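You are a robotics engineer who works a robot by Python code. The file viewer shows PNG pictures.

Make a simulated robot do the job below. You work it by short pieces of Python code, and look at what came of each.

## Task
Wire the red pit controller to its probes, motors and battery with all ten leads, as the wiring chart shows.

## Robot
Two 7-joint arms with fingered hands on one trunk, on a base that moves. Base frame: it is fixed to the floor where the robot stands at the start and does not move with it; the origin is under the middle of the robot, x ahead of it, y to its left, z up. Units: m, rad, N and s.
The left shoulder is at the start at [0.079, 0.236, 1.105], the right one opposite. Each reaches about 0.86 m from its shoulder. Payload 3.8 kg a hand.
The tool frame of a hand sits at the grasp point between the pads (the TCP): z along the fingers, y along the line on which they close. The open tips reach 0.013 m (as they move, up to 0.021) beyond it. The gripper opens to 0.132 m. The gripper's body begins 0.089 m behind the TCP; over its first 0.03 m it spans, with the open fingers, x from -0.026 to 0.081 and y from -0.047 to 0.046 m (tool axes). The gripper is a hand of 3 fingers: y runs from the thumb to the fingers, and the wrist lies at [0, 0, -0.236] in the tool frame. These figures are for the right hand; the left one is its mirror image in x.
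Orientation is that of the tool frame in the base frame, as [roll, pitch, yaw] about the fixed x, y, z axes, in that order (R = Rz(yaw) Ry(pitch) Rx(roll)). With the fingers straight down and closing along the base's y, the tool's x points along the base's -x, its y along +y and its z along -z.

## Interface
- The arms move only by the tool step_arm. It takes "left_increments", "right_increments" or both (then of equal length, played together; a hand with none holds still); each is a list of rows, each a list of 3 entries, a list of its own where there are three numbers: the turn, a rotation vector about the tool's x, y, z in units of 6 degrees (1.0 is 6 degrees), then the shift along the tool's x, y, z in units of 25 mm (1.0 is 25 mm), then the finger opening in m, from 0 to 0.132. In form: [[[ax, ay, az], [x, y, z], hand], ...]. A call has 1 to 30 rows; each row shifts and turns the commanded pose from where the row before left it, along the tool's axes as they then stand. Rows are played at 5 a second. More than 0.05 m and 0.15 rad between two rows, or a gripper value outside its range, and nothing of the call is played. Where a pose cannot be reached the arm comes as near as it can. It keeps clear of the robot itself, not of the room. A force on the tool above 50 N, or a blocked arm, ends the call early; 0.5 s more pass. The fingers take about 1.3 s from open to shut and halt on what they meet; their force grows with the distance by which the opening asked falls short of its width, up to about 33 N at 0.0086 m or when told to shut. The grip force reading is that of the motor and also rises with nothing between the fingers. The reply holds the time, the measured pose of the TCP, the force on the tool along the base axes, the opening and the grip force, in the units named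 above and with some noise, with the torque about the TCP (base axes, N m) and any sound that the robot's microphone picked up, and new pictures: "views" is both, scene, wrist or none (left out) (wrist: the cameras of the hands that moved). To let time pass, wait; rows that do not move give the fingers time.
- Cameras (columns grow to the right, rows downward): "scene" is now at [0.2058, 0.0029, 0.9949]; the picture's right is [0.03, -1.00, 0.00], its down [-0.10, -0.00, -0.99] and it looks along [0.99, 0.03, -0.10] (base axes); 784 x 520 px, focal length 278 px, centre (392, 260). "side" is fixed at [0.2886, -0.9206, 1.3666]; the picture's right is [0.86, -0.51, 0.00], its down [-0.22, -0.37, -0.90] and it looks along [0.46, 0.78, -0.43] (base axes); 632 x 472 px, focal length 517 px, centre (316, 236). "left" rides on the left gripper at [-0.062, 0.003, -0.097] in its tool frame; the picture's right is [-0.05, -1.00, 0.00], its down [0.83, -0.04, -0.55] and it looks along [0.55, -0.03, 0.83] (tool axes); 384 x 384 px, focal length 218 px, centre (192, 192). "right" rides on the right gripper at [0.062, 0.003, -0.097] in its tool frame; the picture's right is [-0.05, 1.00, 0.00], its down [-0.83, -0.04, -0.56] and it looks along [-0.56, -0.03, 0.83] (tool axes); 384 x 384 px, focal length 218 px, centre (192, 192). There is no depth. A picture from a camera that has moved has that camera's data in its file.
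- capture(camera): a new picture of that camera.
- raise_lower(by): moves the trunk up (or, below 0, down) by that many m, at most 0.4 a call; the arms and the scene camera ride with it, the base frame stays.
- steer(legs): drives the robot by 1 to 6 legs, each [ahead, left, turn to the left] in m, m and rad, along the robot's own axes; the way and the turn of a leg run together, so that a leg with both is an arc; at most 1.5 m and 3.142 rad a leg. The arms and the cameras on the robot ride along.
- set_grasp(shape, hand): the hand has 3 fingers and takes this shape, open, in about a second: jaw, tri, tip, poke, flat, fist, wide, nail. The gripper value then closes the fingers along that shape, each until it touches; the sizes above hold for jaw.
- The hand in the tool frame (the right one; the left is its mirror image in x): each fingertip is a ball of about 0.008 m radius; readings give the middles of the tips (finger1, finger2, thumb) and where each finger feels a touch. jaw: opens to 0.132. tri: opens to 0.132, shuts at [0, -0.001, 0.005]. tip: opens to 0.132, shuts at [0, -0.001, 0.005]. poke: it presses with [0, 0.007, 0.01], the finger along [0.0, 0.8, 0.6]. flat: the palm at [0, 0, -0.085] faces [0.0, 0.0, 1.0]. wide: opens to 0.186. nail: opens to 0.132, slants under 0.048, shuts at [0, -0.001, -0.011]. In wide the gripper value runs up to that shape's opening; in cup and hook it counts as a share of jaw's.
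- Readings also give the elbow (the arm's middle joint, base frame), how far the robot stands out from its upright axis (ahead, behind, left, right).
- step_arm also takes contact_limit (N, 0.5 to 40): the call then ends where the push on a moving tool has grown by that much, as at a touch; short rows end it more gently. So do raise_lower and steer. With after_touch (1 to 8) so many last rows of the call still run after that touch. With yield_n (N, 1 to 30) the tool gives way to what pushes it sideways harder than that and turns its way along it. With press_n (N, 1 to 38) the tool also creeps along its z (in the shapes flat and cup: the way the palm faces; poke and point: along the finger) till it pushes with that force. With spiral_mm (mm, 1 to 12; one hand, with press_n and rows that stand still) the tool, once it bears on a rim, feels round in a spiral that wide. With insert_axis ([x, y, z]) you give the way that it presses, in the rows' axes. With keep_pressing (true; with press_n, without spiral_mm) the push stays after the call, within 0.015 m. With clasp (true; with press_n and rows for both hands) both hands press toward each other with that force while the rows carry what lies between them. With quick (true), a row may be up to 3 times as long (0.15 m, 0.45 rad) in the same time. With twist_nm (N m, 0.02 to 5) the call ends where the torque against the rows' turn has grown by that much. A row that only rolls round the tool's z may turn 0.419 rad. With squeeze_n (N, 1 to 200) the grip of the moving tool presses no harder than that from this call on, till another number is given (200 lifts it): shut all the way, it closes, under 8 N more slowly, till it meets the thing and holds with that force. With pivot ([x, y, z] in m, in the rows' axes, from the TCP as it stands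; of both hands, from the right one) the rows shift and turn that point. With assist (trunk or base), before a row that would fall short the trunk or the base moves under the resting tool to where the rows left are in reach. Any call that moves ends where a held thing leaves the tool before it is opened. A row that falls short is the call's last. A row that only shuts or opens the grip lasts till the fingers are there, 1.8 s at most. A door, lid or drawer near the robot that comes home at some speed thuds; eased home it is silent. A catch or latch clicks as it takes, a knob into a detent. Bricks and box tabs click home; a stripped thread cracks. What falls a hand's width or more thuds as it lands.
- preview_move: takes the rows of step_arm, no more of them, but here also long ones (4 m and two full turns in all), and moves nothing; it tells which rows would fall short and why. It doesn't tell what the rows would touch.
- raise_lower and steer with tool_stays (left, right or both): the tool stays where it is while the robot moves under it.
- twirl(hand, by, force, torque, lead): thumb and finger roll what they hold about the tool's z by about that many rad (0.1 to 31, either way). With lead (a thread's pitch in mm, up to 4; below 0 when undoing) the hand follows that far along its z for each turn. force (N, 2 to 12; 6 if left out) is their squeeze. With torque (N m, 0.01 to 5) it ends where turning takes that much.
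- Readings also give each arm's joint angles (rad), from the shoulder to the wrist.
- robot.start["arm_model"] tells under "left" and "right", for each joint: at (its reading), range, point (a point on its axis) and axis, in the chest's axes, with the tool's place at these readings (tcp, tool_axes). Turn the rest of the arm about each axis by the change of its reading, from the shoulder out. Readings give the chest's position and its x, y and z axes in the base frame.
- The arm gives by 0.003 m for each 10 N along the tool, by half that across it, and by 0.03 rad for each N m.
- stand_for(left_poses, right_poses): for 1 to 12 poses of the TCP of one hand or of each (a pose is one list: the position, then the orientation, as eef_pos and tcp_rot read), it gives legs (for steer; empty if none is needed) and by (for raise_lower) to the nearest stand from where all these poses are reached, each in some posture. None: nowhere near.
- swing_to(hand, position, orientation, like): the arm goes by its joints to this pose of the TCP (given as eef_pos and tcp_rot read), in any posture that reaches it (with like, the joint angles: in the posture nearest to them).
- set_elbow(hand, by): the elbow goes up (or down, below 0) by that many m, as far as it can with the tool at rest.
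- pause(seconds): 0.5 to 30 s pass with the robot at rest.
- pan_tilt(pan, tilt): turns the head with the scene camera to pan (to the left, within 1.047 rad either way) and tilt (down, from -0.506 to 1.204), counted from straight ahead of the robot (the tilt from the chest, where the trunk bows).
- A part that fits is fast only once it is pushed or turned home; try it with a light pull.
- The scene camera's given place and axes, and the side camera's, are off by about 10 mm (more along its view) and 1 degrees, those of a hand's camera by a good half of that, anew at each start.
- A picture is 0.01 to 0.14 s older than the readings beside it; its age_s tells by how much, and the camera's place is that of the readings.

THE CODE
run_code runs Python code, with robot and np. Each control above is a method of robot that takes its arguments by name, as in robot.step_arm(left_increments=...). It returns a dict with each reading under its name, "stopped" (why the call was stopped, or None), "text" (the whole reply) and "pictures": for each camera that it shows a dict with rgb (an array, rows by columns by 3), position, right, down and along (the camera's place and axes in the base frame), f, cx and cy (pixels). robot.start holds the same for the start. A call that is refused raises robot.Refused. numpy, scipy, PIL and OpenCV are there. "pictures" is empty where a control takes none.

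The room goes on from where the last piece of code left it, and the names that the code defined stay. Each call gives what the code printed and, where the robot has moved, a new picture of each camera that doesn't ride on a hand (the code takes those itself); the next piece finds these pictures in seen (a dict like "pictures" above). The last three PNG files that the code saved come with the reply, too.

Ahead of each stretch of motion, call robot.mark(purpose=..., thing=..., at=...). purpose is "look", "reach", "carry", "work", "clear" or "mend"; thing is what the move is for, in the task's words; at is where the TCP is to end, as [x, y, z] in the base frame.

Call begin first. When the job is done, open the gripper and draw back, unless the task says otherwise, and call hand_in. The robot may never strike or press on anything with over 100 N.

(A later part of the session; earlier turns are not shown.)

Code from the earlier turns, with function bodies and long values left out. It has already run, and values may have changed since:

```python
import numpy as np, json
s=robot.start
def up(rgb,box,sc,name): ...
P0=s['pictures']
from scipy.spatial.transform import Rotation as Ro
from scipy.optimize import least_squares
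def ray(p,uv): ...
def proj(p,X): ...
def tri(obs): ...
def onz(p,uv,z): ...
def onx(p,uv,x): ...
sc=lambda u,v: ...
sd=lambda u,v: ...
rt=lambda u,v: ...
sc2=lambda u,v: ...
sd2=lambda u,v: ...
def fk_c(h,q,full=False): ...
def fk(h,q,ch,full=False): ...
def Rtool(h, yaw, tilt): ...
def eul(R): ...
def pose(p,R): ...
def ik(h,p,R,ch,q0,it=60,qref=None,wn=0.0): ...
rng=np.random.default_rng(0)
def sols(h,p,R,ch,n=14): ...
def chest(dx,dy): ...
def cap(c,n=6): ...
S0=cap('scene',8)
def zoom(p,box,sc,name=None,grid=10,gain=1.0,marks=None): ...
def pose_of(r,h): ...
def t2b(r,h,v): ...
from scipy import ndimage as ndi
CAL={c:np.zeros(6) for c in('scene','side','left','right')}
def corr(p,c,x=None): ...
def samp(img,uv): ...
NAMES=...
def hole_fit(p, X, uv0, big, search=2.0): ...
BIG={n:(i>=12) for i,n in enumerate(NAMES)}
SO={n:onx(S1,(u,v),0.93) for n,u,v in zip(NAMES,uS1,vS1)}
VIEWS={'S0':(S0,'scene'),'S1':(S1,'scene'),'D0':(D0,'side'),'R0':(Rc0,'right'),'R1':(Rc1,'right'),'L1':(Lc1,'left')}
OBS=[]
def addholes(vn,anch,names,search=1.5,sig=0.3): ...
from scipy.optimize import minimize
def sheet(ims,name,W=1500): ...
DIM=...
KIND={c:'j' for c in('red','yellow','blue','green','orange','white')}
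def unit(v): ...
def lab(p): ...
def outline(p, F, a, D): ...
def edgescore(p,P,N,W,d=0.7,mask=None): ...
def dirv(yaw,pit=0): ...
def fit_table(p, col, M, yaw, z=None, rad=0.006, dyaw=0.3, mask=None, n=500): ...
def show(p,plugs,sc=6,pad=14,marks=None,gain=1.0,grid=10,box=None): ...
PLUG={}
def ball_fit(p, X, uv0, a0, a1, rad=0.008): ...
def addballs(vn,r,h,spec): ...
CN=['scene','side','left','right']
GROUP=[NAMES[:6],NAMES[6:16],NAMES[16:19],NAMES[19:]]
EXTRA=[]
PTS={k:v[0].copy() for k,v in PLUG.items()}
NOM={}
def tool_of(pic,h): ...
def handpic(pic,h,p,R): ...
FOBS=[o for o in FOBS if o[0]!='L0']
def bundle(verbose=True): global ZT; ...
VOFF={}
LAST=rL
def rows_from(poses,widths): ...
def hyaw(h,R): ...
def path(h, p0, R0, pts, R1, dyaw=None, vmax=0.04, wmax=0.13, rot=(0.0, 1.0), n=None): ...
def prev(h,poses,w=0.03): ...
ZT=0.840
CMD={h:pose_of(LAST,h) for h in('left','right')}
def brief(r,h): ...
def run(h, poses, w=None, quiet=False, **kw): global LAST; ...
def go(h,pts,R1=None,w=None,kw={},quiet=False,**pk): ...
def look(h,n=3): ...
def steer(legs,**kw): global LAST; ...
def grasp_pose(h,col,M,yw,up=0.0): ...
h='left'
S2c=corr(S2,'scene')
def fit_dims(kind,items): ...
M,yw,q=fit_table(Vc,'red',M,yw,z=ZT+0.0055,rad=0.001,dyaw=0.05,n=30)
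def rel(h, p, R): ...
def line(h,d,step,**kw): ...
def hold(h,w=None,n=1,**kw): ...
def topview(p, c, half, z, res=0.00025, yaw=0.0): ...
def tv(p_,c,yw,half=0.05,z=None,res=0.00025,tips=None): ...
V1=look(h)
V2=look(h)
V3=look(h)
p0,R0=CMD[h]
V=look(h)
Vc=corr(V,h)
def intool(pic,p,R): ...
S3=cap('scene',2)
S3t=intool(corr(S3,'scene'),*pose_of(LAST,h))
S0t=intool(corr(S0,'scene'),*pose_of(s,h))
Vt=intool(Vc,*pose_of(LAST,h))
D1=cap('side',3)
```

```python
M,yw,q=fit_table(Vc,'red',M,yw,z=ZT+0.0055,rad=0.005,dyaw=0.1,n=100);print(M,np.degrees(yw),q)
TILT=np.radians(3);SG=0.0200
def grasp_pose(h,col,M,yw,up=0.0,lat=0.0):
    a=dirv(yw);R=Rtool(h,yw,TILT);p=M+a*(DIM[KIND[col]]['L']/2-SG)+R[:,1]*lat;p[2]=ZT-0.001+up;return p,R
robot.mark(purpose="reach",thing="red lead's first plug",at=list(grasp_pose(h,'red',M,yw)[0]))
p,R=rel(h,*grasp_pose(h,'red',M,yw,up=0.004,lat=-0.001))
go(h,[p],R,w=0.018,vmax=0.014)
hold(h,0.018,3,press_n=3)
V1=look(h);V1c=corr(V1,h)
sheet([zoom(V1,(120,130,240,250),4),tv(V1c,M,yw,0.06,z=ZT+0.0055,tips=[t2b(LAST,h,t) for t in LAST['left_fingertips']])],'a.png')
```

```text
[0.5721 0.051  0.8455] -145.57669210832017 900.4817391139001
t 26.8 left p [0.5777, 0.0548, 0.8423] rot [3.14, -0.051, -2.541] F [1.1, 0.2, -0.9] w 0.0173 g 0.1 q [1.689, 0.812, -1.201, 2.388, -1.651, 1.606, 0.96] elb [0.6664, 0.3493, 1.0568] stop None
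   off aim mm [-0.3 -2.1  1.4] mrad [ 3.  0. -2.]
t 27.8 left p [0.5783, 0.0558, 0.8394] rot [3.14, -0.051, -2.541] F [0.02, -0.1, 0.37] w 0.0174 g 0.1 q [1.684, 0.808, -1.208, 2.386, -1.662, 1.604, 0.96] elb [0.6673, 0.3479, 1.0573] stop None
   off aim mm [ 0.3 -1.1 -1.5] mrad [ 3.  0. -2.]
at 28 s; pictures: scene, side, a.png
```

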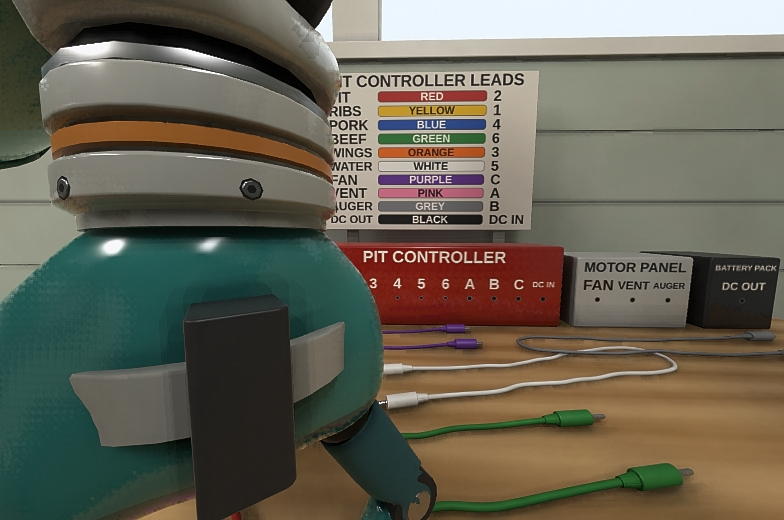

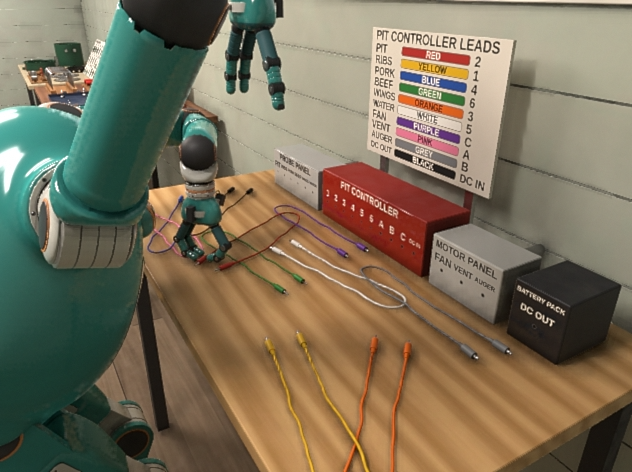

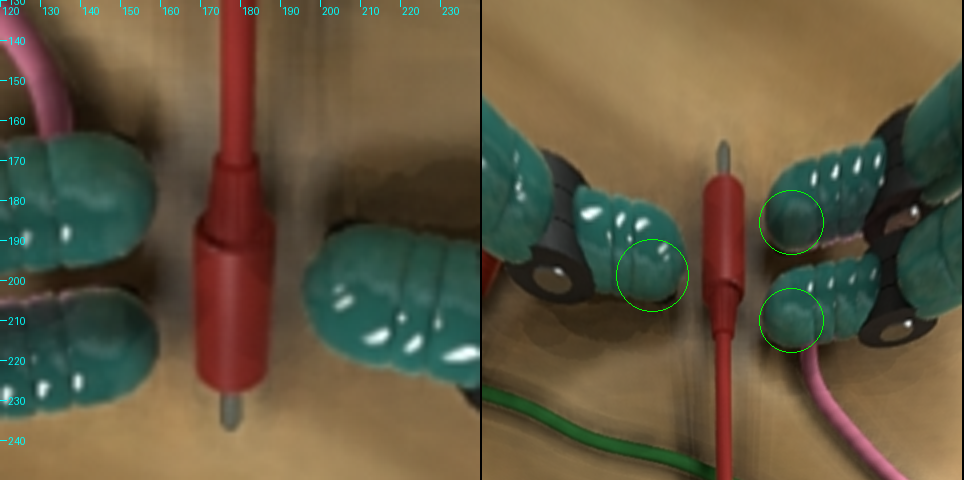

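```python
hold(h,[0.018]*4+[0.0]*2,6,press_n=3,squeeze_n=5);print(LAST['left_fingertips'])
V2=look(h)
sheet([zoom(V2,(130,140,230,250),5)],'a.png')
```

```text
t 29.9 left p [0.5769, 0.056, 0.8397] rot [3.139, -0.049, -2.542] F [-0.6, 0.97, 2.32] w 0.0062 g 5.1 q [1.681, 0.808, -1.21, 2.388, -1.663, 1.604, 0.962] elb [0.6672, 0.3506, 1.0556] stop None
   left_touch: [[-0.0109, 0.0013, -0.0071], -, [0.0003, -0.0065, -0.0089]]
   off aim mm [-1.4  0.2  0.3] mrad [ 2. -1. -1.]
[[-0.0118, 0.0068, -0.0097], [0.0128, 0.0106, -0.0111], [0.0004, -0.0155, -0.0119]]
at 30 s; pictures: scene, side, a.png
```

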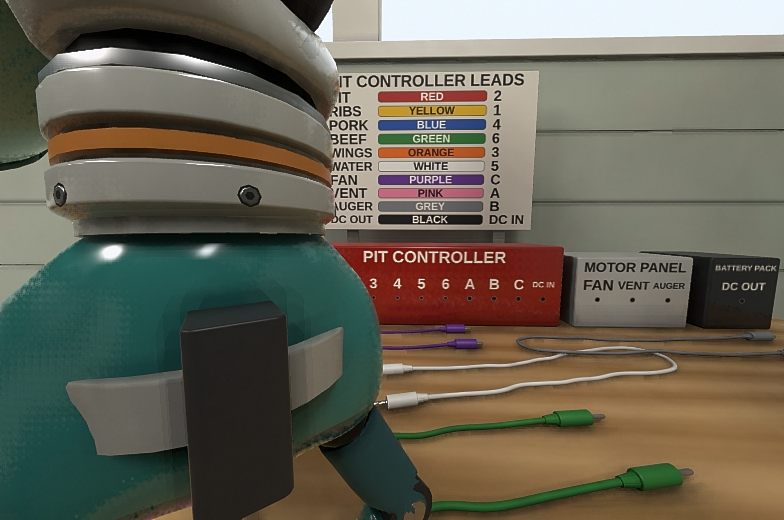

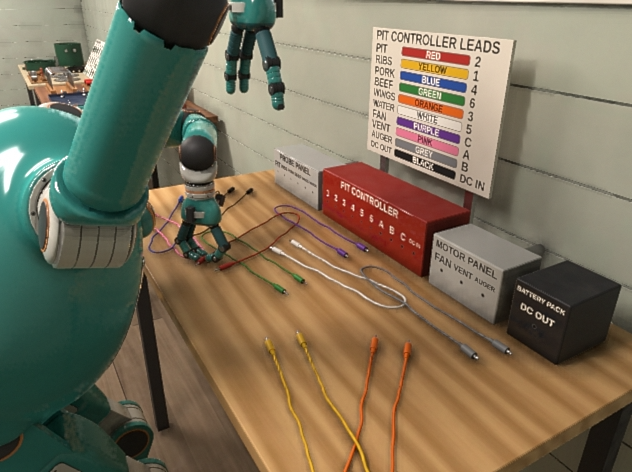

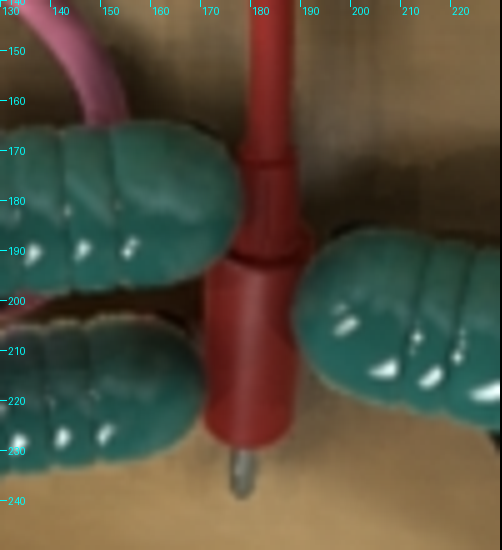

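```python
hold(h,0.0,3,press_n=3);print(LAST['left_fingertips'])
V2=look(h)
robot.mark(purpose="carry",thing="red lead's first plug",at=[0.90,0.41,0.878])
line(h,[0,0,0.012],0.004);print(LAST['left_fingertips'])
V3=look(h)
sheet([zoom(v,(130,140,230,250),5) for v in(V2,V3)],'a.png')
```

```text
t 30.8 left p [0.5776, 0.0546, 0.8378] rot [3.139, -0.049, -2.542] F [-0.52, 1.23, 2.56] w 0.0056 g 4.7 q [1.681, 0.805, -1.211, 2.386, -1.667, 1.604, 0.962] elb [0.6674, 0.3487, 1.0542] stop None
   left_touch: [[-0.0116, 0.0019, -0.0106], [0.0124, 0.0045, -0.0094], [0.0001, -0.0067, -0.0096]]
   off aim mm [ 0.7 -1.4 -1.9] mrad [0. 0. 0.]
[[-0.0123, 0.0079, -0.0114], [0.0122, 0.0099, -0.0101], [0.0002, -0.0131, -0.0125]]
t 31.8 left p [0.5778, 0.0543, 0.8506] rot [3.14, -0.049, -2.542] F [0.2, -0.2, 0.2] w 0.005 g 5.0 q [1.702, 0.813, -1.185, 2.391, -1.627, 1.614, 0.965] elb [0.6693, 0.3495, 1.0638] stop None
   left_touch: [[-0.0074, 0.002, -0.0051], [0.0079, 0.0039, -0.0046], [-0.001, -0.0059, -0.0048]]
   off aim mm [ 0.2 -0.3  0.8] mrad [-1. -1.  0.]
[[-0.0123, 0.0079, -0.0114], [0.0122, 0.0099, -0.0101], [0.0005, -0.012, -0.0124]]
at 32 s; pictures: scene, side, a.png
```

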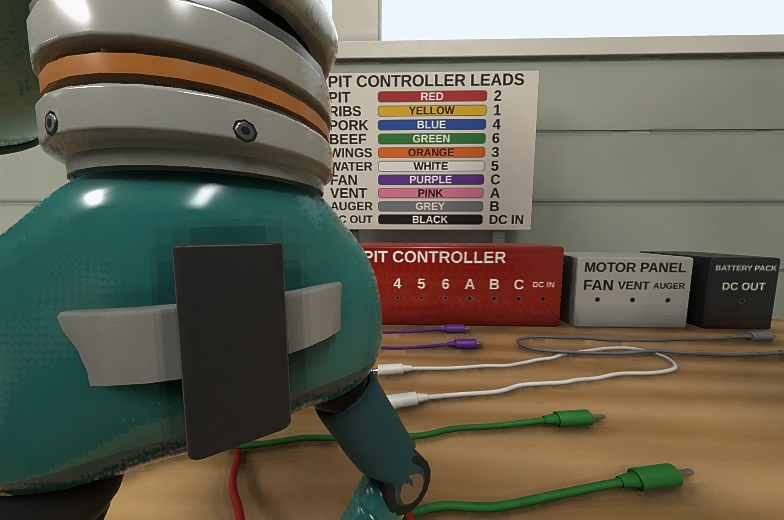

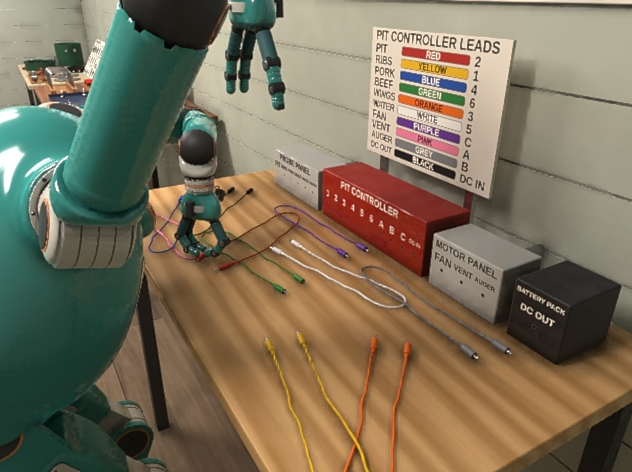

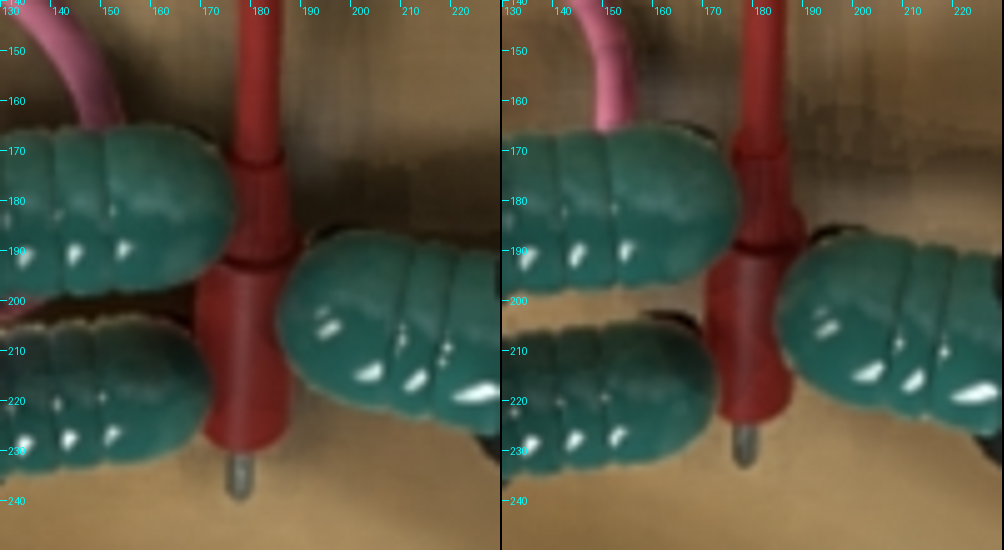

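```python
hold(h,0.0,5,squeeze_n=12);print(LAST['left_fingertips'])
V4=look(h)
sheet([zoom(v,(130,140,230,250),5) for v in(V3,V4)],'a.png')
```

```text
t 32.9 left p [0.5775, 0.0542, 0.8504] rot [-3.141, -0.052, -2.54] F [0.05, -0.05, -0.23] w 0.0024 g 12.0 q [1.702, 0.813, -1.185, 2.391, -1.627, 1.614, 0.965] elb [0.6682, 0.3511, 1.0638] stop None
   left_touch: [[-0.0069, 0.003, -0.0039], [0.0082, 0.0038, -0.0032], [0.0003, -0.0057, -0.0039]]
   off aim mm [-0.1 -0.4  0.6] mrad [-4.  1.  2.]
[[-0.0117, 0.0079, -0.01], [0.0122, 0.0099, -0.0101], [0.0005, -0.012, -0.0124]]
at 33 s; pictures: scene, side, a.png
```

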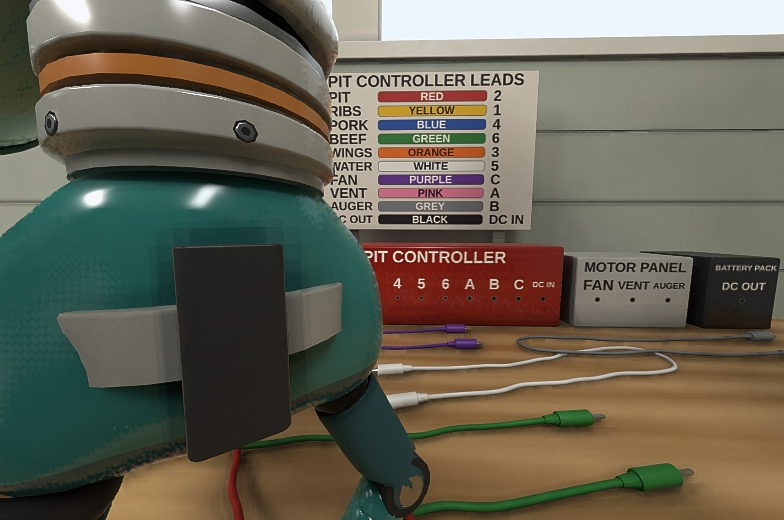

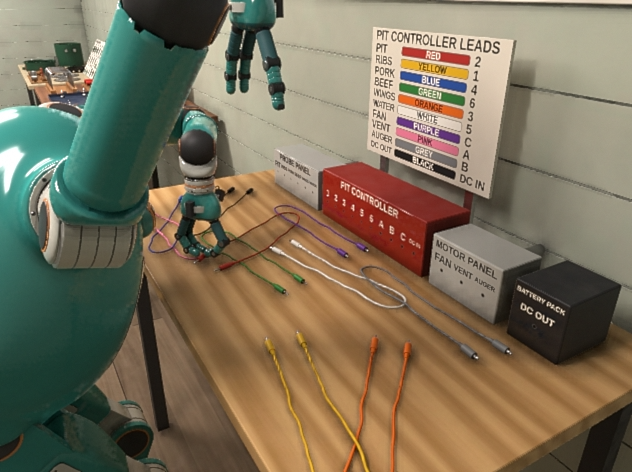

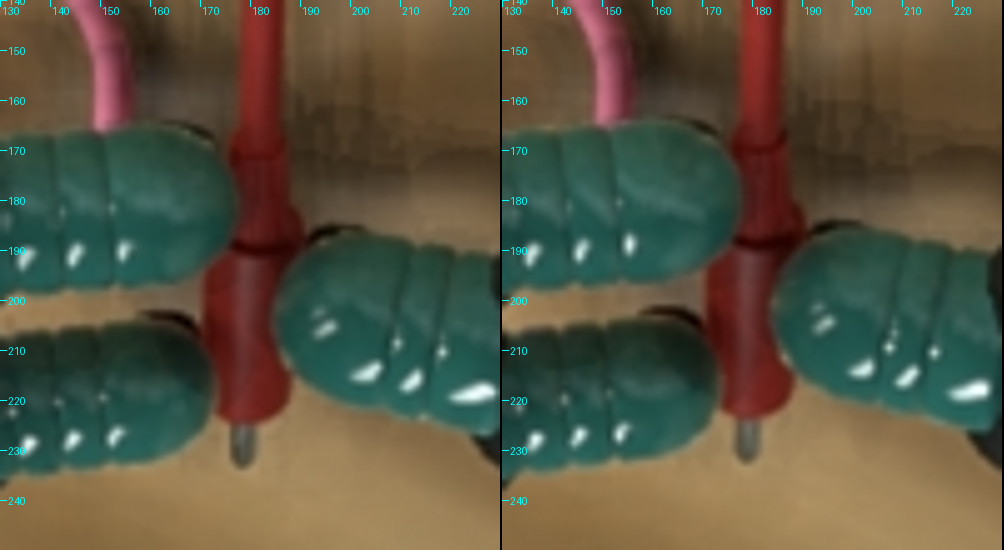

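```python
def touches(r,h):
    t=r.get(h+'_touch')
    return t
print(touches(LAST,h))
def fmask(p):
    L=lab(p);m=(L[...,1]<-7)&(L[...,2]>-12)&(L[...,2]<12);m=ndi.binary_opening(m,iterations=2);m=ndi.binary_dilation(m,iterations=2)
    return ndi.gaussian_filter(1.0-m,0.5)
def hand_plug(h,x):
    # x: front face's place along the plug, y0, yaw, pitch (up +), z0 (at tool x=0) -> F, a in the tool frame
    sg=1 if h=='left' else -1;a=np.array([sg*np.cos(x[2])*np.cos(x[3]),np.sin(x[2])*np.cos(x[3]),-np.sin(x[3])])
    return np.array([0,x[1],x[4]])+a*x[0],a
def fit_hand(V,h,col,x0,n=150,wide=1.0):
    Vt=intool(corr(V,h),*V['tool']);lab(Vt);D=DIM[KIND[col]];mk=fmask(Vt);z0=x0[4]
    f=lambda x,d:-edgescore(Vt,*outline(Vt,*hand_plug(h,np.r_[x,z0]),D),d,mk)
    sp=np.array([0.003,0.0015,0.1,0.12])*wide;C=[np.array(x0[:4])]+[np.array(x0[:4])+rng.uniform(-1,1,4)*sp for i in range(n)]
    v=[f(c,1.5) for c in C];best=None
    for i in np.argsort(v)[:3]:
        x=C[i]
        for d in(1.3,0.7):
            o=minimize(f,x,args=(d,),method='Nelder-Mead',options=dict(initial_simplex=np.vstack([x,x+np.diag([5e-4,4e-4,0.02,0.03])]),xatol=5e-5,fatol=0.3));x=o.x
        if best is None or o.fun<best.fun:best=o
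    x=np.r_[best.x,z0];print('in hand: s %.1f y %.1f yaw %.1f pitch %.1f z0 %.1f score %d'%(x[0]*1e3,x[1]*1e3,np.degrees(x[2]),np.degrees(x[3]),z0*1e3,-best.fun))
    return x,Vt
fit_hand(V2,h,'red',[0.02,-0.001,0,-0.05,-0.0072],60)
fit_hand(V4,h,'red',[0.02,-0.001,0,-0.1,-0.0037],60)
p0,R0=CMD[h]
go(h,[p0+[0.01,0.005,0.05],[0.66,0.10,0.93]],Rtool(h,np.radians(-85),TILT),vmax=0.03,rot=(0.15,1))
V5=look(h);S4=cap('scene',3)
xh,Vt=fit_hand(V5,h,'red',[0.02,-0.001,0,-0.1,-0.0037],60);F,a=hand_plug(h,xh)
S4t=intool(corr(S4,'scene'),*pose_of(LAST,h))
sheet([show(Vt,[('red',F,a)],-500,15),show(S4t,[('red',F,a)],-900,35,gain=1.4,marks=[tuple(proj(S4t,np.array(t))) for t in LAST['left_fingertips']])],'a.png')
```

```text
[[-0.0069, 0.003, -0.0039], [0.0082, 0.0038, -0.0032], [0.0003, -0.0057, -0.0039]]
in hand: s 20.1 y -1.1 yaw 1.7 pitch -4.4 z0 -7.2 score 404
in hand: s 18.7 y -1.1 yaw 0.7 pitch -7.9 z0 -3.7 score 402
t 35.5 left p [0.6605, 0.1024, 0.9294] rot [3.14, -0.06, -1.486] F [-0.6, -0.1, -0.1] w 0.0024 g 11.9 q [1.799, 1.068, -1.031, 2.244, -1.419, 1.639, 1.681] elb [0.6365, 0.4131, 1.1223] stop None
   left_touch: [[-0.0069, 0.0033, -0.0029], [0.0078, 0.0042, -0.003], [0.0002, -0.0063, -0.0041]]
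   off aim mm [ 0.5  2.4 -0.6] mrad [-8.  1. -3.]
in hand: s 18.4 y -1.1 yaw 0.6 pitch -6.7 z0 -3.7 score 425
at 35 s; pictures: scene, side, a.png
```

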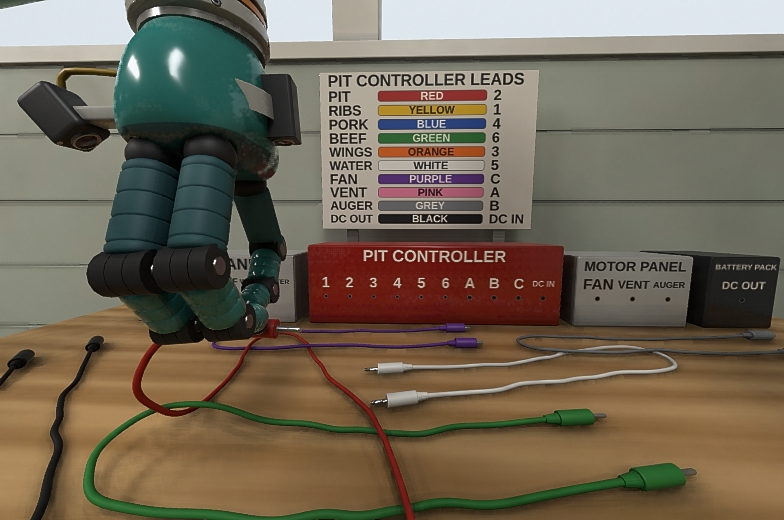

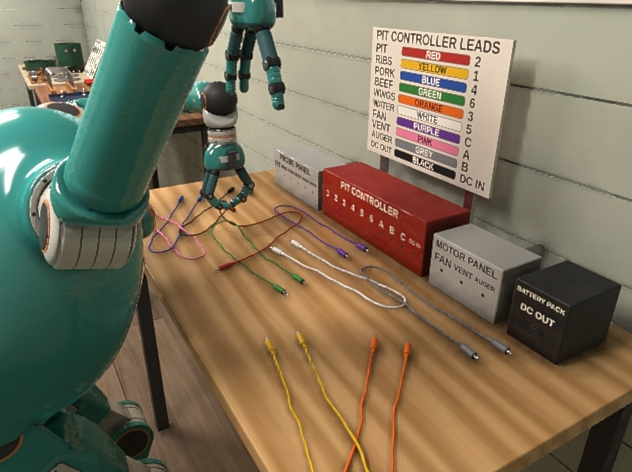

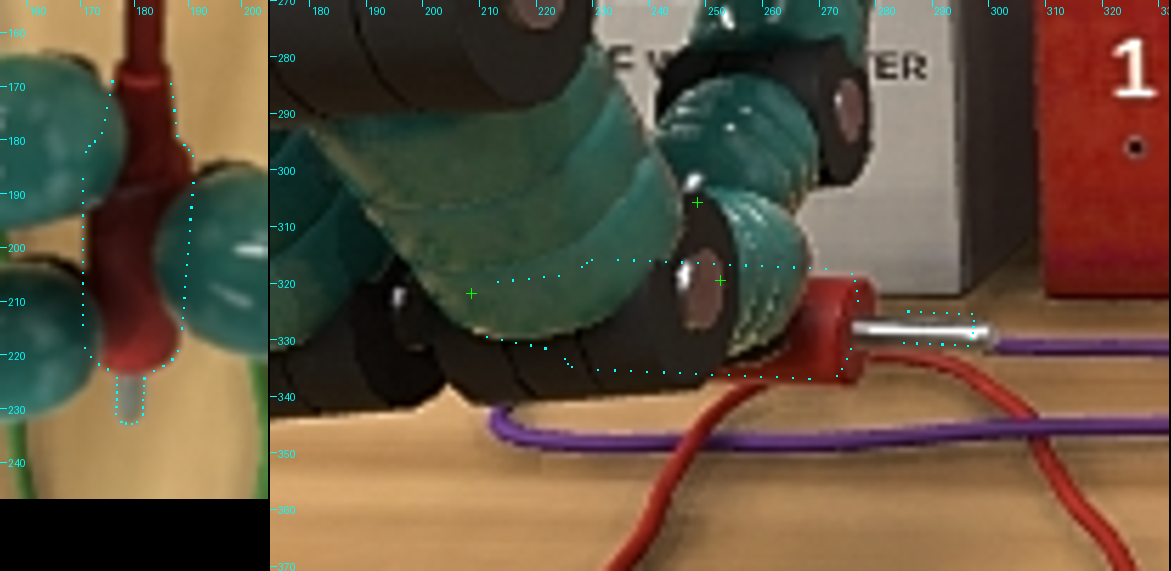

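```python
def ins_pose(h,col,xh,name,gap,roll=0.0,S=None):
    # tool pose that puts the plug level and square to the wall, its pin tip gap before the socket; roll>0 lifts the left side
    F,a=hand_plug(h,xh);tip=F+a*DIM[KIND[col]]['lp']
    dn=unit(np.array([0,0,1.])-a*a[2]);Bt=np.stack([a,np.cross(a,dn),-dn],1)
    Bt=np.stack([a,np.cross(-dn,a),-dn],1)
    R=Ro.from_rotvec([roll,0,0]).as_matrix()@Bt.T
    return (SO[name] if S is None else S)-[gap,0,0]-R@tip,R
def find_holes(V,h,search=4.0,minq=12):
    Vc=corr(V,h);lab(Vc);mk=fmask(Vc);out={}
    for n in NAMES:
        d=SO[n]-Vc['position']
        if d@Vc['along']<0.05 or np.linalg.norm(d)>0.33 or n in FILLED: continue
        u0=proj(Vc,SO[n])
        if u0.min()<8 or u0.max()>376: continue
        rr=9 if BIG[n] else 7
        if mk[int(u0[1])-rr:int(u0[1])+rr+1,int(u0[0])-rr:int(u0[0])+rr+1].min()<0.5: continue
        uv,q=hole_fit(Vc,SO[n],u0,BIG[n],search)
        if q>minq: out[n]=(uv,q,uv-u0)
    return Vc,out
FILLED={}
h='left';p,R=ins_pose(h,'red',xh,'2',0.015);print(p,np.degrees(eul(R)))
p0,R0=CMD[h];ps=path(h,p0,R0,[p+[-0.06,0,0.02],p],R,vmax=0.03,rot=(0,0.85));t=prev(h,ps,0.0);print(t)
robot.mark(purpose="carry",thing="red lead's first plug, to socket 2",at=list(p))
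if t.startswith('every row'):
    run(h,ps)
    V=look(h);Vc,H=find_holes(V,h);print(H)
    xh,Vt=fit_hand(V,h,'red',xh,40,0.3);F,a=hand_plug(h,xh)
    sheet([zoom(V,(0,0,384,384),2,grid=50,marks=[tuple(v[0]) for v in H.values()]),show(Vt,[('red',F,a)],-760,12,marks=[tuple(proj(Vc,SO['2']))+((255,255,0),)])],'a.png')
```

```text
[0.8876 0.0899 0.8802] [179.9273  -6.7251   0.6208]
every row is in reach
left fingertips at the last pose, as now bent (base frame): [[0.875, 0.082, 0.888], [0.898, 0.081, 0.892], [0.886, 0.102, 0.891]]
t 38.7 left p [0.8873, 0.0887, 0.8783] rot [3.139, -0.116, 0.008] F [-0.3, -0.4, 0.3] w 0.0023 g 12.2 q [1.84, 0.773, -1.189, 1.388, -1.703, 1.564, 2.588] elb [0.6781, 0.3259, 1.0963] stop None
   left_touch: [[-0.0067, 0.0029, -0.004], [0.0077, 0.0043, -0.0031], [-0.0005, -0.0063, -0.0038]]
   off aim mm [-0.3 -1.2 -1.9] mrad [-1.  1. -3.]
{'1': (array([232.8426, 250.7573]), np.float64(83.46323951827198), array([-2.35,  0.2 ])), '2': (array([177.0193, 248.4206]), np.float64(75.39215401445011), array([-3.4 , -0.15]))}
in hand: s 18.3 y -1.0 yaw 1.1 pitch -5.8 z0 -3.7 score 250
at 39 s; pictures: scene, side, a.png
```

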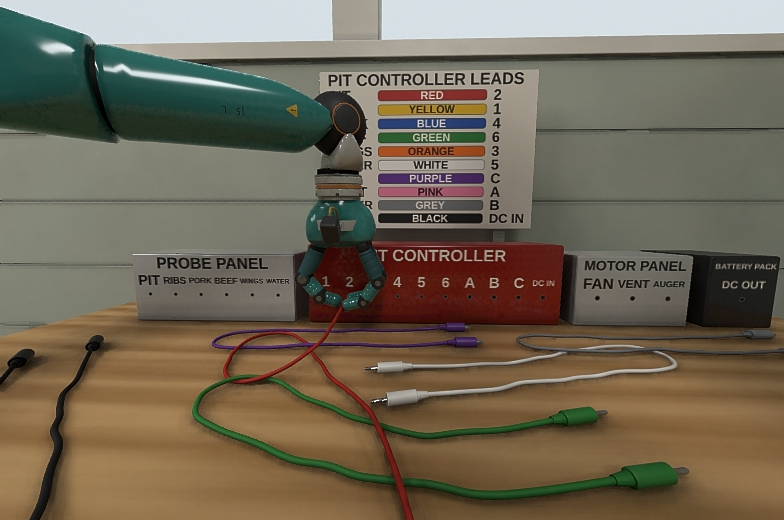

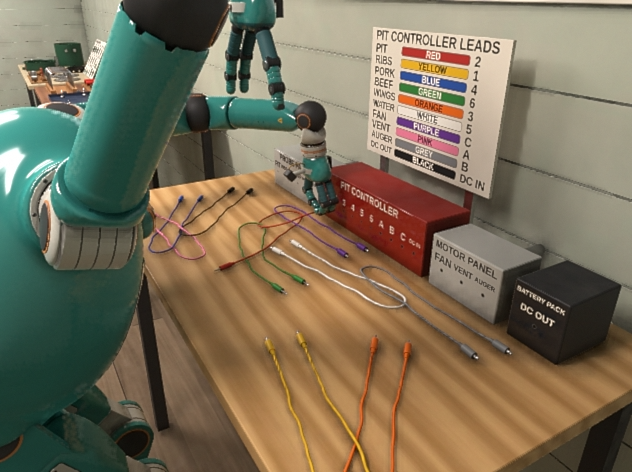

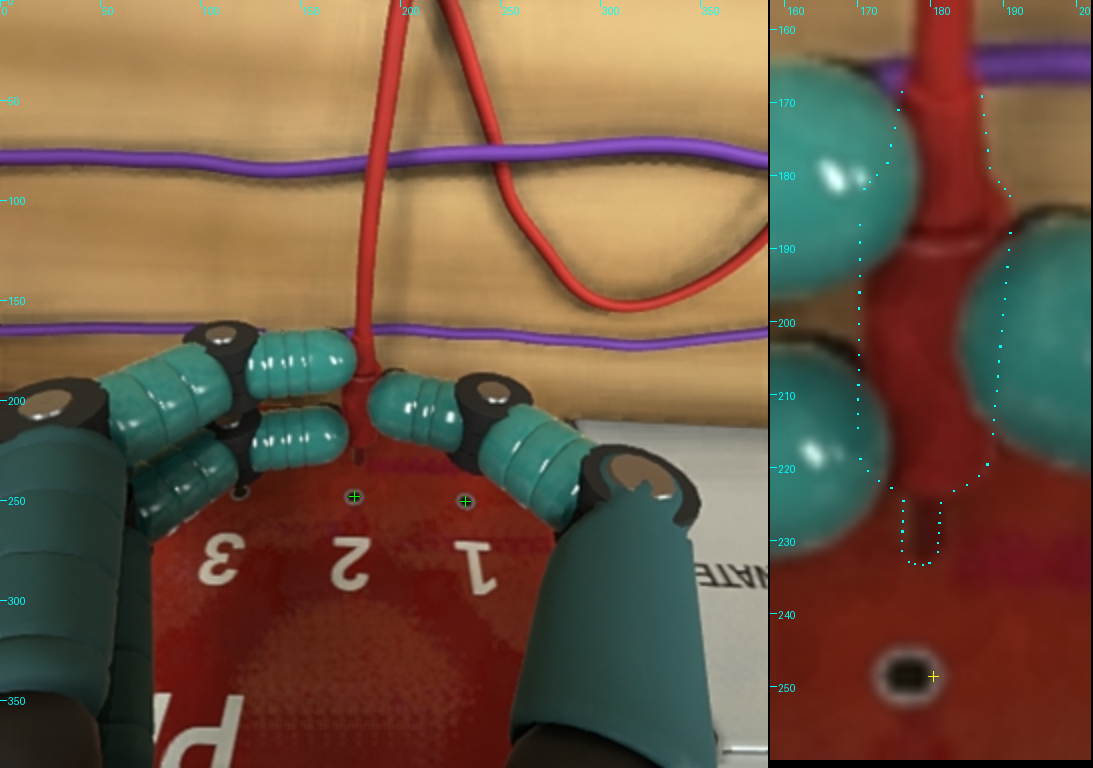

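```python
def find_holes(V,h,search=4.5,minq=14):
    Vc=corr(V,h);lab(Vc);L=lab(Vc);mk=1.0-ndi.binary_opening((L[...,1]<-7),iterations=2);out={}
    for n in NAMES:
        d=SO[n]-Vc['position']
        if d@Vc['along']<0.05 or np.linalg.norm(d)>0.33 or n in FILLED: continue
        u0=proj(Vc,SO[n])
        if u0.min()<10 or u0.max()>374 or mk[int(u0[1])-2:int(u0[1])+3,int(u0[0])-2:int(u0[0])+3].mean()<0.5: continue
        uv,q=hole_fit(Vc,SO[n],u0,BIG[n],search)
        if q>minq and mk[int(uv[1])-3:int(uv[1])+4,int(uv[0])-4:int(uv[0])+5].min()>0.5: out[n]=(uv,q,uv-u0)
    return Vc,out
def wall_off(Vc,H):
    ns=list(H);f=lambda d:np.r_[np.concatenate([(proj(Vc,SO[n]+d)-H[n][0])/0.2 for n in ns]),d/0.0015]
    o=least_squares(f,np.zeros(3),loss='soft_l1',x_scale=1e-3);print('holes',ns,'offset mm',(o.x*1000).round(1),'res px',(f(o.x)[:-3]*0.2).round(1));return o.x
Vc,H=find_holes(V,h);print(H);d=wall_off(Vc,H)
def report(h,col,xh,S,V):
    F,a=hand_plug(h,xh);p,R=V['tool'];tip=p+R@(F+a*DIM[KIND[col]]['lp']);ab=R@a
    print('socket minus pin tip mm',((S-tip)*1000).round(1),'plug yaw, pitch deg',np.degrees([np.arctan2(ab[1],ab[0]),np.arcsin(ab[2])]).round(1))
xh5,_=fit_hand(V5,h,'red',xh,20,0.2)
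for x in(xh,xh5):report(h,'red',x,SO['2']+d,V)
sheet([zoom(V5,(160,205,200,255),12),zoom(V,(160,205,200,255),12,gain=1.8),zoom(V4,(160,205,200,255),12)],'a.png')
```

```text
{'WATER': (array([348.1696, 250.9021]), np.float64(48.9411644455811), array([ 3.3 , -3.65])), '1': (array([232.8426, 250.7573]), np.float64(83.46323951827198), array([-2.35,  0.2 ])), '2': (array([177.0193, 248.4206]), np.float64(75.39215401445011), array([-3.4 , -0.15])), '3': (array([120.0715, 246.3797]), np.float64(36.795756356214746), array([-4.7, -0.2]))}
holes ['WATER', '1', '2', '3'] offset mm [-4.4 -2.   3.1] res px [-0.3  3.7  1.3 -0.3  0.3 -0.  -0.5 -0. ]
in hand: s 18.4 y -1.1 yaw 0.6 pitch -6.8 z0 -3.7 score 425
socket minus pin tip mm [10.9 -0.3  4.6] plug yaw, pitch deg [-0.7  0.8]
socket minus pin tip mm [10.8 -0.7  5.1] plug yaw, pitch deg [-0.2 -0.2]
at 39 s; pictures: a.png
```

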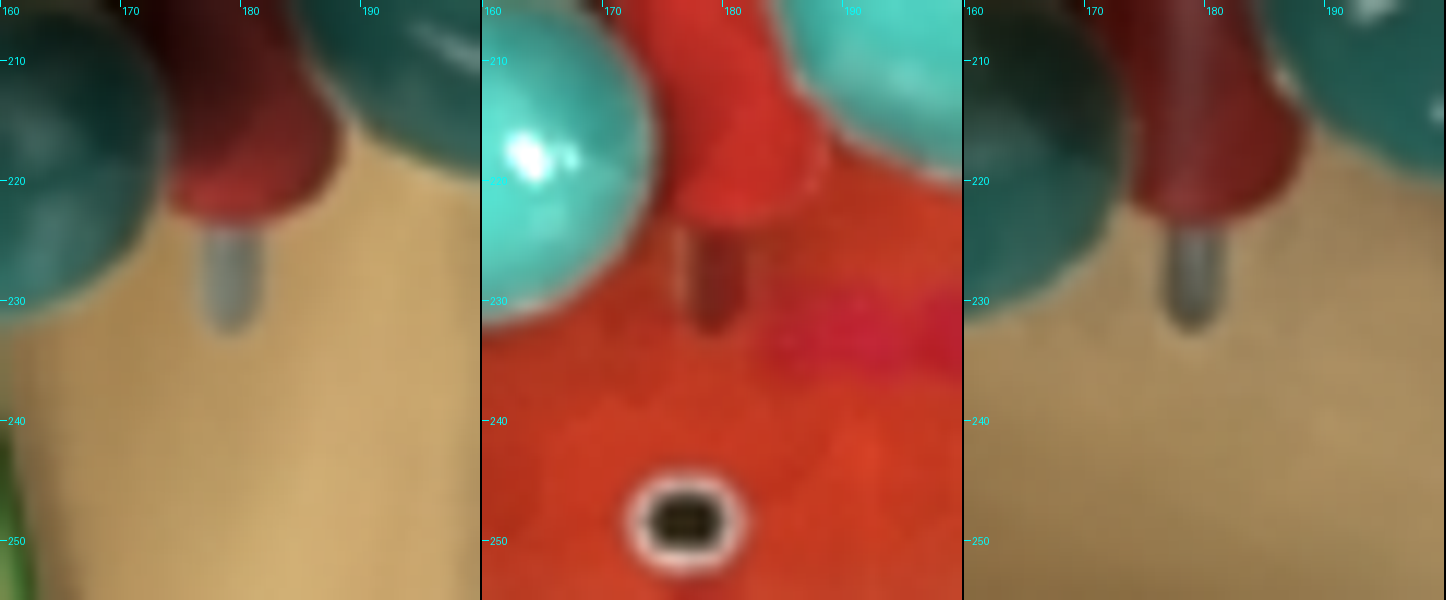

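```python
import inspect
H.pop('WATER');VIEWS['L3']=(V,h)
for n in H:OBS.append(('L3',n,H[n][0],0.2))
S5=cap('scene',4);VIEWS['S5']=(S5,'scene');S5c=corr(S5,'scene')
for n in NAMES:
    if n in('1','2','3'):continue
    uv,q=hole_fit(S5c,SO[n],proj(S5c,SO[n]),BIG[n],2.5);OBS.append(('S5',n,uv,0.25))
for n in('3','4','5','6','A','B','C','DCIN','FAN','VENT','AUGER','DCOUT'):
    uv,q=hole_fit(S2c,SO[n],proj(S2c,SO[n]),BIG[n],2.5);OBS.append(('S2',n,uv,0.25))
for k in('green1','green2','purple1','purple2'):
    Mk,_,_=fit_table(S2c,k[:-1],*PLUG[k],z=ZT+DIM[KIND[k[:-1]]]['rb'],rad=0.003,dyaw=0.05,n=40);OBS.append(('S2',k,proj(S2c,Mk),0.5))
def corr(p,c,x=None):
    x=CAL[c] if x is None else x
    R=np.stack([p['right'],p['down'],p['along']],1).astype(float)
    U,_,Vt=np.linalg.svd(R);R=U@Vt
    R2=R@Ro.from_rotvec(x[3:6]).as_matrix()
    q=dict(p);q['position']=np.array(p['position'])+R@x[:3];q['right'],q['down'],q['along']=R2.T;q['f']=p['f']*(1+x[6])
    return q
for c in CN:CAL[c]=np.r_[CAL[c][:6],0.0]
FS=0.01
def bundle(verbose=True):
    global ZB
    pk=sorted({o[1] for o in OBS if o[1] not in NAMES});vns=[v for v in VIEWS if any(o[0]==v for o in OBS)]
    x0=np.concatenate([CAL[c] for c in CN]+[SO[n] for n in NAMES]+[PTS[k] for k in pk]+[[ZT]]+[VOFF.get(v,np.zeros(6)) for v in vns]);nX=28+3*(20+len(pk))
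    idx={n:i for i,n in enumerate(NAMES+pk)};byv={}
    for o in OBS: byv.setdefault(o[0],[]).append(o)
    byv={v:([idx[o[1]] for o in a],np.array([o[2] for o in a]),np.array([[o[3]] for o in a])) for v,a in byv.items()}
    vs=np.array([[.0009]*3+[.002]*3 if VIEWS[v][1] in('left','right') else [.001]*3+[.0015]*3 for v in vns]).ravel()
    rbs=np.array([DIM[KIND[k.rstrip('0123456789_')]]['rb'] for k in pk]);cache={}
    FT=[(VIEWS[vn][1],VIEWS[vn][0]['tool'][1].T@(Xf-VIEWS[vn][0]['tool'][0]),uv) for vn,Xf,uv in FOBS]
    def cam(vn,p,cn,xx):
        key=xx.tobytes();c=cache.get(vn)
        if c is None or c[0]!=key: c=cache[vn]=(key,corr({k:p[k] for k in('position','right','down','along','f','cx','cy')},cn,xx))
        return c[1]
    TN={h:dict(position=NOM[h][0],right=NOM[h][1][:,0],down=NOM[h][1][:,1],along=NOM[h][1][:,2],f=218.4,cx=192,cy=192) for h in('left','right')}
    def res(x,split=False):
        X=x[28:nX].reshape(-1,3);zt=x[nX];vo=x[nX+1:].reshape(-1,6);out={};cal={c:x[7*i:7*i+7] for i,c in enumerate(CN)}
        for i,vn in enumerate(vns):
            ii,uv,sg=byv[vn];out[vn]=((proj(cam(vn,*VIEWS[vn],cal[VIEWS[vn][1]]+np.r_[vo[i],0]),X[ii])-uv)/sg).ravel()
        out['tips']=np.concatenate([(proj(cam(hh,TN[hh],hh,cal[hh]),Xf)-uv)/1.5 for hh,Xf,uv in FT])
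        out['prior']=np.r_[x[:28]/np.array(([.01,.01,.015]+[.017]*3+[FS])*2+([.006,.006,.009]+[.01]*3+[FS])*2),vo.ravel()/vs]
        st=[(X[:20,2]-X[:20,2].mean())/0.0002]
        for g in GROUP[:3]:
            G=X[[idx[n] for n in g]];st.append((np.diff(G[:,:2],2,axis=0)/0.00005).ravel())
        st.append((X[20:,2]-zt-rbs)/0.0005);st.append(np.array([f(X,idx,zt) for f in EXTRA]))
        out['struct']=np.concatenate(st)
        return out if split else np.concatenate(list(out.values()))
    o=least_squares(res,x0,loss='soft_l1',x_scale=0.001,max_nfev=20);x=o.x
    for i,c in enumerate(CN):CAL[c]=x[7*i:7*i+7]
    X=x[28:nX].reshape(-1,3);ZB=x[nX]
    for i,v in enumerate(vns):VOFF[v]=x[nX+1+6*i:nX+7+6*i]
    for n in NAMES:SO[n]=X[idx[n]]
    for k in pk:PTS[k]=X[idx[k]]
    if verbose:
        sd_=np.sqrt(np.diag(np.linalg.inv(o.jac.T@o.jac)))
        print({k:round(float(np.sqrt((v**2).mean())),2) for k,v in res(x,True).items()})
        for i,c in enumerate(CN):print(c,(CAL[c]*1000).round(1),'+-',(sd_[7*i:7*i+7]*1000).round(1))
        print('table',round(ZB,4),'+-',sd_[nX].round(4))
        for n in('PIT','WATER','1','DCIN','FAN','AUGER','DCOUT'):print(n,SO[n],(sd_[28+3*idx[n]:31+3*idx[n]]*1000).round(1))
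EXTRA.append(lambda X,idx,zt:(zt-0.8397)/0.0006)
bundle();print('view offset',VOFF['L3']*1000)
Vc,H=find_holes(V,h);H.pop('WATER',None);d=wall_off(Vc,H)
xh5,_=fit_hand(V5,h,'red',xh,20,0.2);report(h,'red',xh5,SO['2']+d,V)
```

```text
{'S0': 0.54, 'S1': 0.23, 'D0': 0.39, 'R0': 0.27, 'R1': 0.39, 'L1': 0.24, 'L2': 0.09, 'S2': 0.16, 'L3': 0.21, 'S5': 0.25, 'tips': 0.7, 'prior': 0.38, 'struct': 0.2}
scene [-7.7  2.3 20.9 -5.5 -3.  -3.4 -1. ] +- [1.2 1.2 1.5 2.4 2.9 1.  3.2]
side [-4.4 -2.2  6.5  2.4  1.5 -3.5 -1.7] +- [3.6 2.5 7.8 2.4 3.3 2.7 6.3]
left [ 6.9 -0.6 -4.7  1.1  4.9  1.2  3.1] +- [ 1.   0.9  1.6  6.6  5.9  3.5 10. ]
right [-1.2  0.3  7.3  5.2  1.5  8.1  2.2] +- [0.6 0.6 0.9 2.9 2.6 2.7 4.7]
table 0.8401 +- 0.0007
PIT [0.9317 0.4071 0.8839] [2.1 2.1 0.8]
WATER [0.9324 0.2024 0.8839] [1.6 1.2 0.8]
1 [0.9326 0.1264 0.8839] [1.2 1.  0.8]
DCIN [ 0.9338 -0.2067  0.8839] [1.4 1.3 0.8]
FAN [ 0.9342 -0.2884  0.8839] [1.6 1.5 0.8]
AUGER [ 0.9344 -0.3925  0.8839] [1.9 1.8 0.8]
DCOUT [ 0.9348 -0.5009  0.8838] [2.2 2.2 0.8]
view offset [ 0.4961 -0.2761  1.4757  0.3445  0.3391 -0.4205]
holes ['1', '2', '3'] offset mm [-0.7 -0.6  1.4] res px [-0.  -0.1 -0.   0.   0.   0. ]
in hand: s 18.4 y -1.1 yaw 0.5 pitch -7.5 z0 -3.7 score 422
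socket minus pin tip mm [13.  -0.9  3.7] plug yaw, pitch deg [-0.1 -0.9]
at 39 s; pictures: none, as the robot has not moved
```

```python
xh=xh5
p0,R0=CMD[h];dd=np.array([0.009,-0.0009,0.0035])
robot.mark(purpose="work",thing="red lead's first plug, into socket 2",at=list(p0+[0.027,-0.001,0.0035]))
run(h,[(p0+dd*t,R0) for t in(0,0.35,0.8,1.0)],squeeze_n=18)
V=look(h);Vc,H=find_holes(V,h);H.pop('WATER',None);d=wall_off(Vc,H)
x2,Vt=fit_hand(V,h,'red',xh,20,0.2)
report(h,'red',xh,SO['2']+d,V);report(h,'red',x2,SO['2']+d,V)
sheet([show(Vt,[('red',*hand_plug(h,xh))],12,box=(160,195,200,255),gain=1.8),zoom(V,(100,150,260,300),4.8,grid=20,gain=1.3)],'a.png')
```

```text
t 39.6 left p [0.8957, 0.0896, 0.8811] rot [3.138, -0.119, 0.007] F [-0.4, 0.2, -1.1] w 0.0022 g 18.3 q [1.852, 0.756, -1.187, 1.337, -1.703, 1.566, 2.557] elb [0.6763, 0.3227, 1.0998] stop None
   left_touch: [[-0.0073, 0.0027, -0.0031], [0.0075, 0.0036, -0.0031], [-0.0002, -0.0075, -0.0035]]
   off aim mm [-0.9  0.6 -2.6] mrad [-2. -2. -4.]
holes ['1', '2'] offset mm [-2.1  0.8  0.3] res px [-0.1 -0.   0.   0. ]
in hand: s 17.7 y -1.2 yaw -0.0 pitch -5.4 z0 -3.7 score 237
socket minus pin tip mm [ 3.3 -0.4 -0.2] plug yaw, pitch deg [-0.1 -0.7]
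socket minus pin tip mm [ 4.  -0.8 -1.4] plug yaw, pitch deg [0.4 1.4]
at 40 s; pictures: scene, side, a.png
```

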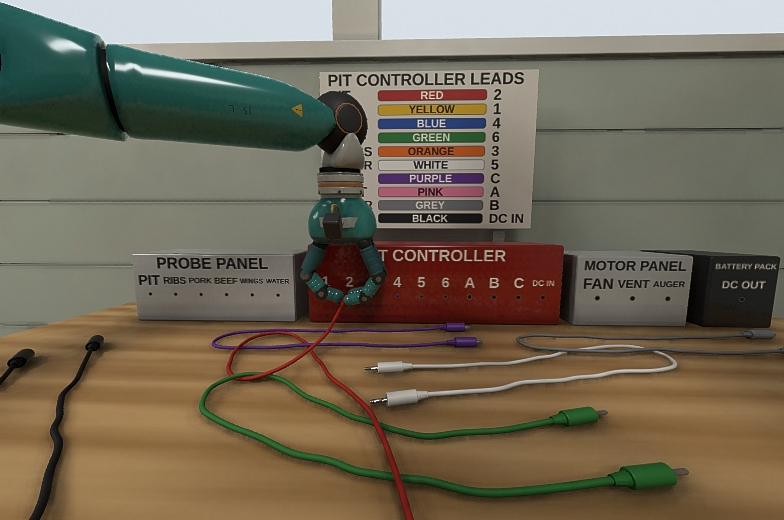

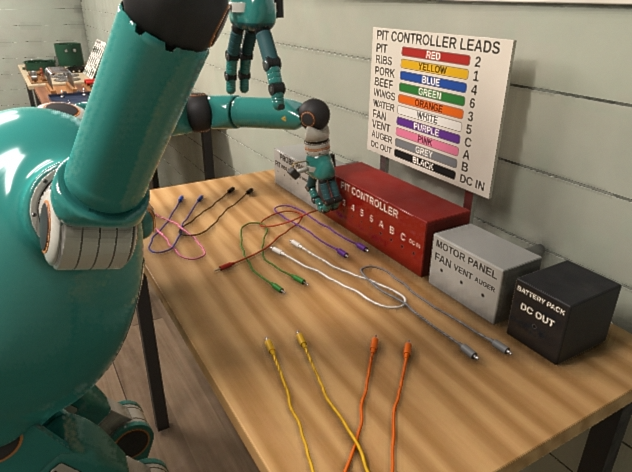

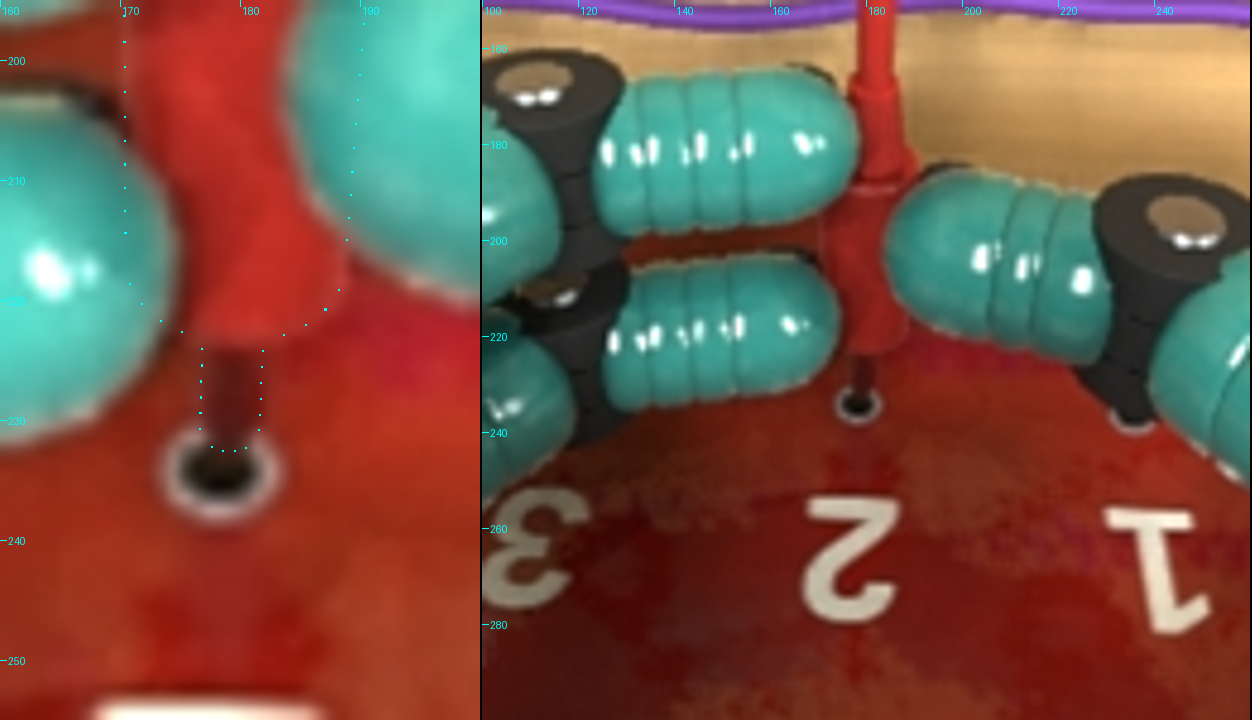

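```python
p0,R0=CMD[h];pstart=p0.copy()
run(h,[(p0,R0)]+[(p0+[0.0012*i,-0.0005,-0.0002],R0) for i in range(1,16)],contact_limit=4)
print('advance mm',(np.array(LAST['left_eef_pos'])-V['tool'][0])*1000)
V6=look(h)
sheet([zoom(V6,(160,195,200,255),12,gain=1.8),zoom(V6,(100,150,260,300),4.8,grid=20,gain=1.3)],'a.png')
```

```text
t 41.8 left p [0.9054, 0.0884, 0.8824] rot [3.139, -0.122, 0.007] F [2.0, -2.4, 0.3] w 0.0016 g 17.8 q [1.859, 0.742, -1.187, 1.293, -1.703, 1.562, 2.527] elb [0.6798, 0.3149, 1.0999] stop stopped in row 9 (left hand): the force on the tool changed by as much as was asked; the commanded pose now lies on the row's line, as far along as the tool got
   left_touch: [[-0.0069, 0.003, -0.0021], [0.0094, 0.0037, -0.0025], [-0.0026, -0.0066, -0.0031]]
   stopped in row 9 (left hand): the force on the tool changed by as much as was asked; the commanded pose now lies on the row's line, as far along as the tool got
   off aim mm [-9.2 -0.1 -1.1] mrad [-1. -5. -4.]
advance mm [ 9.7 -1.2  1.3]
at 42 s; pictures: scene, side, a.png
```

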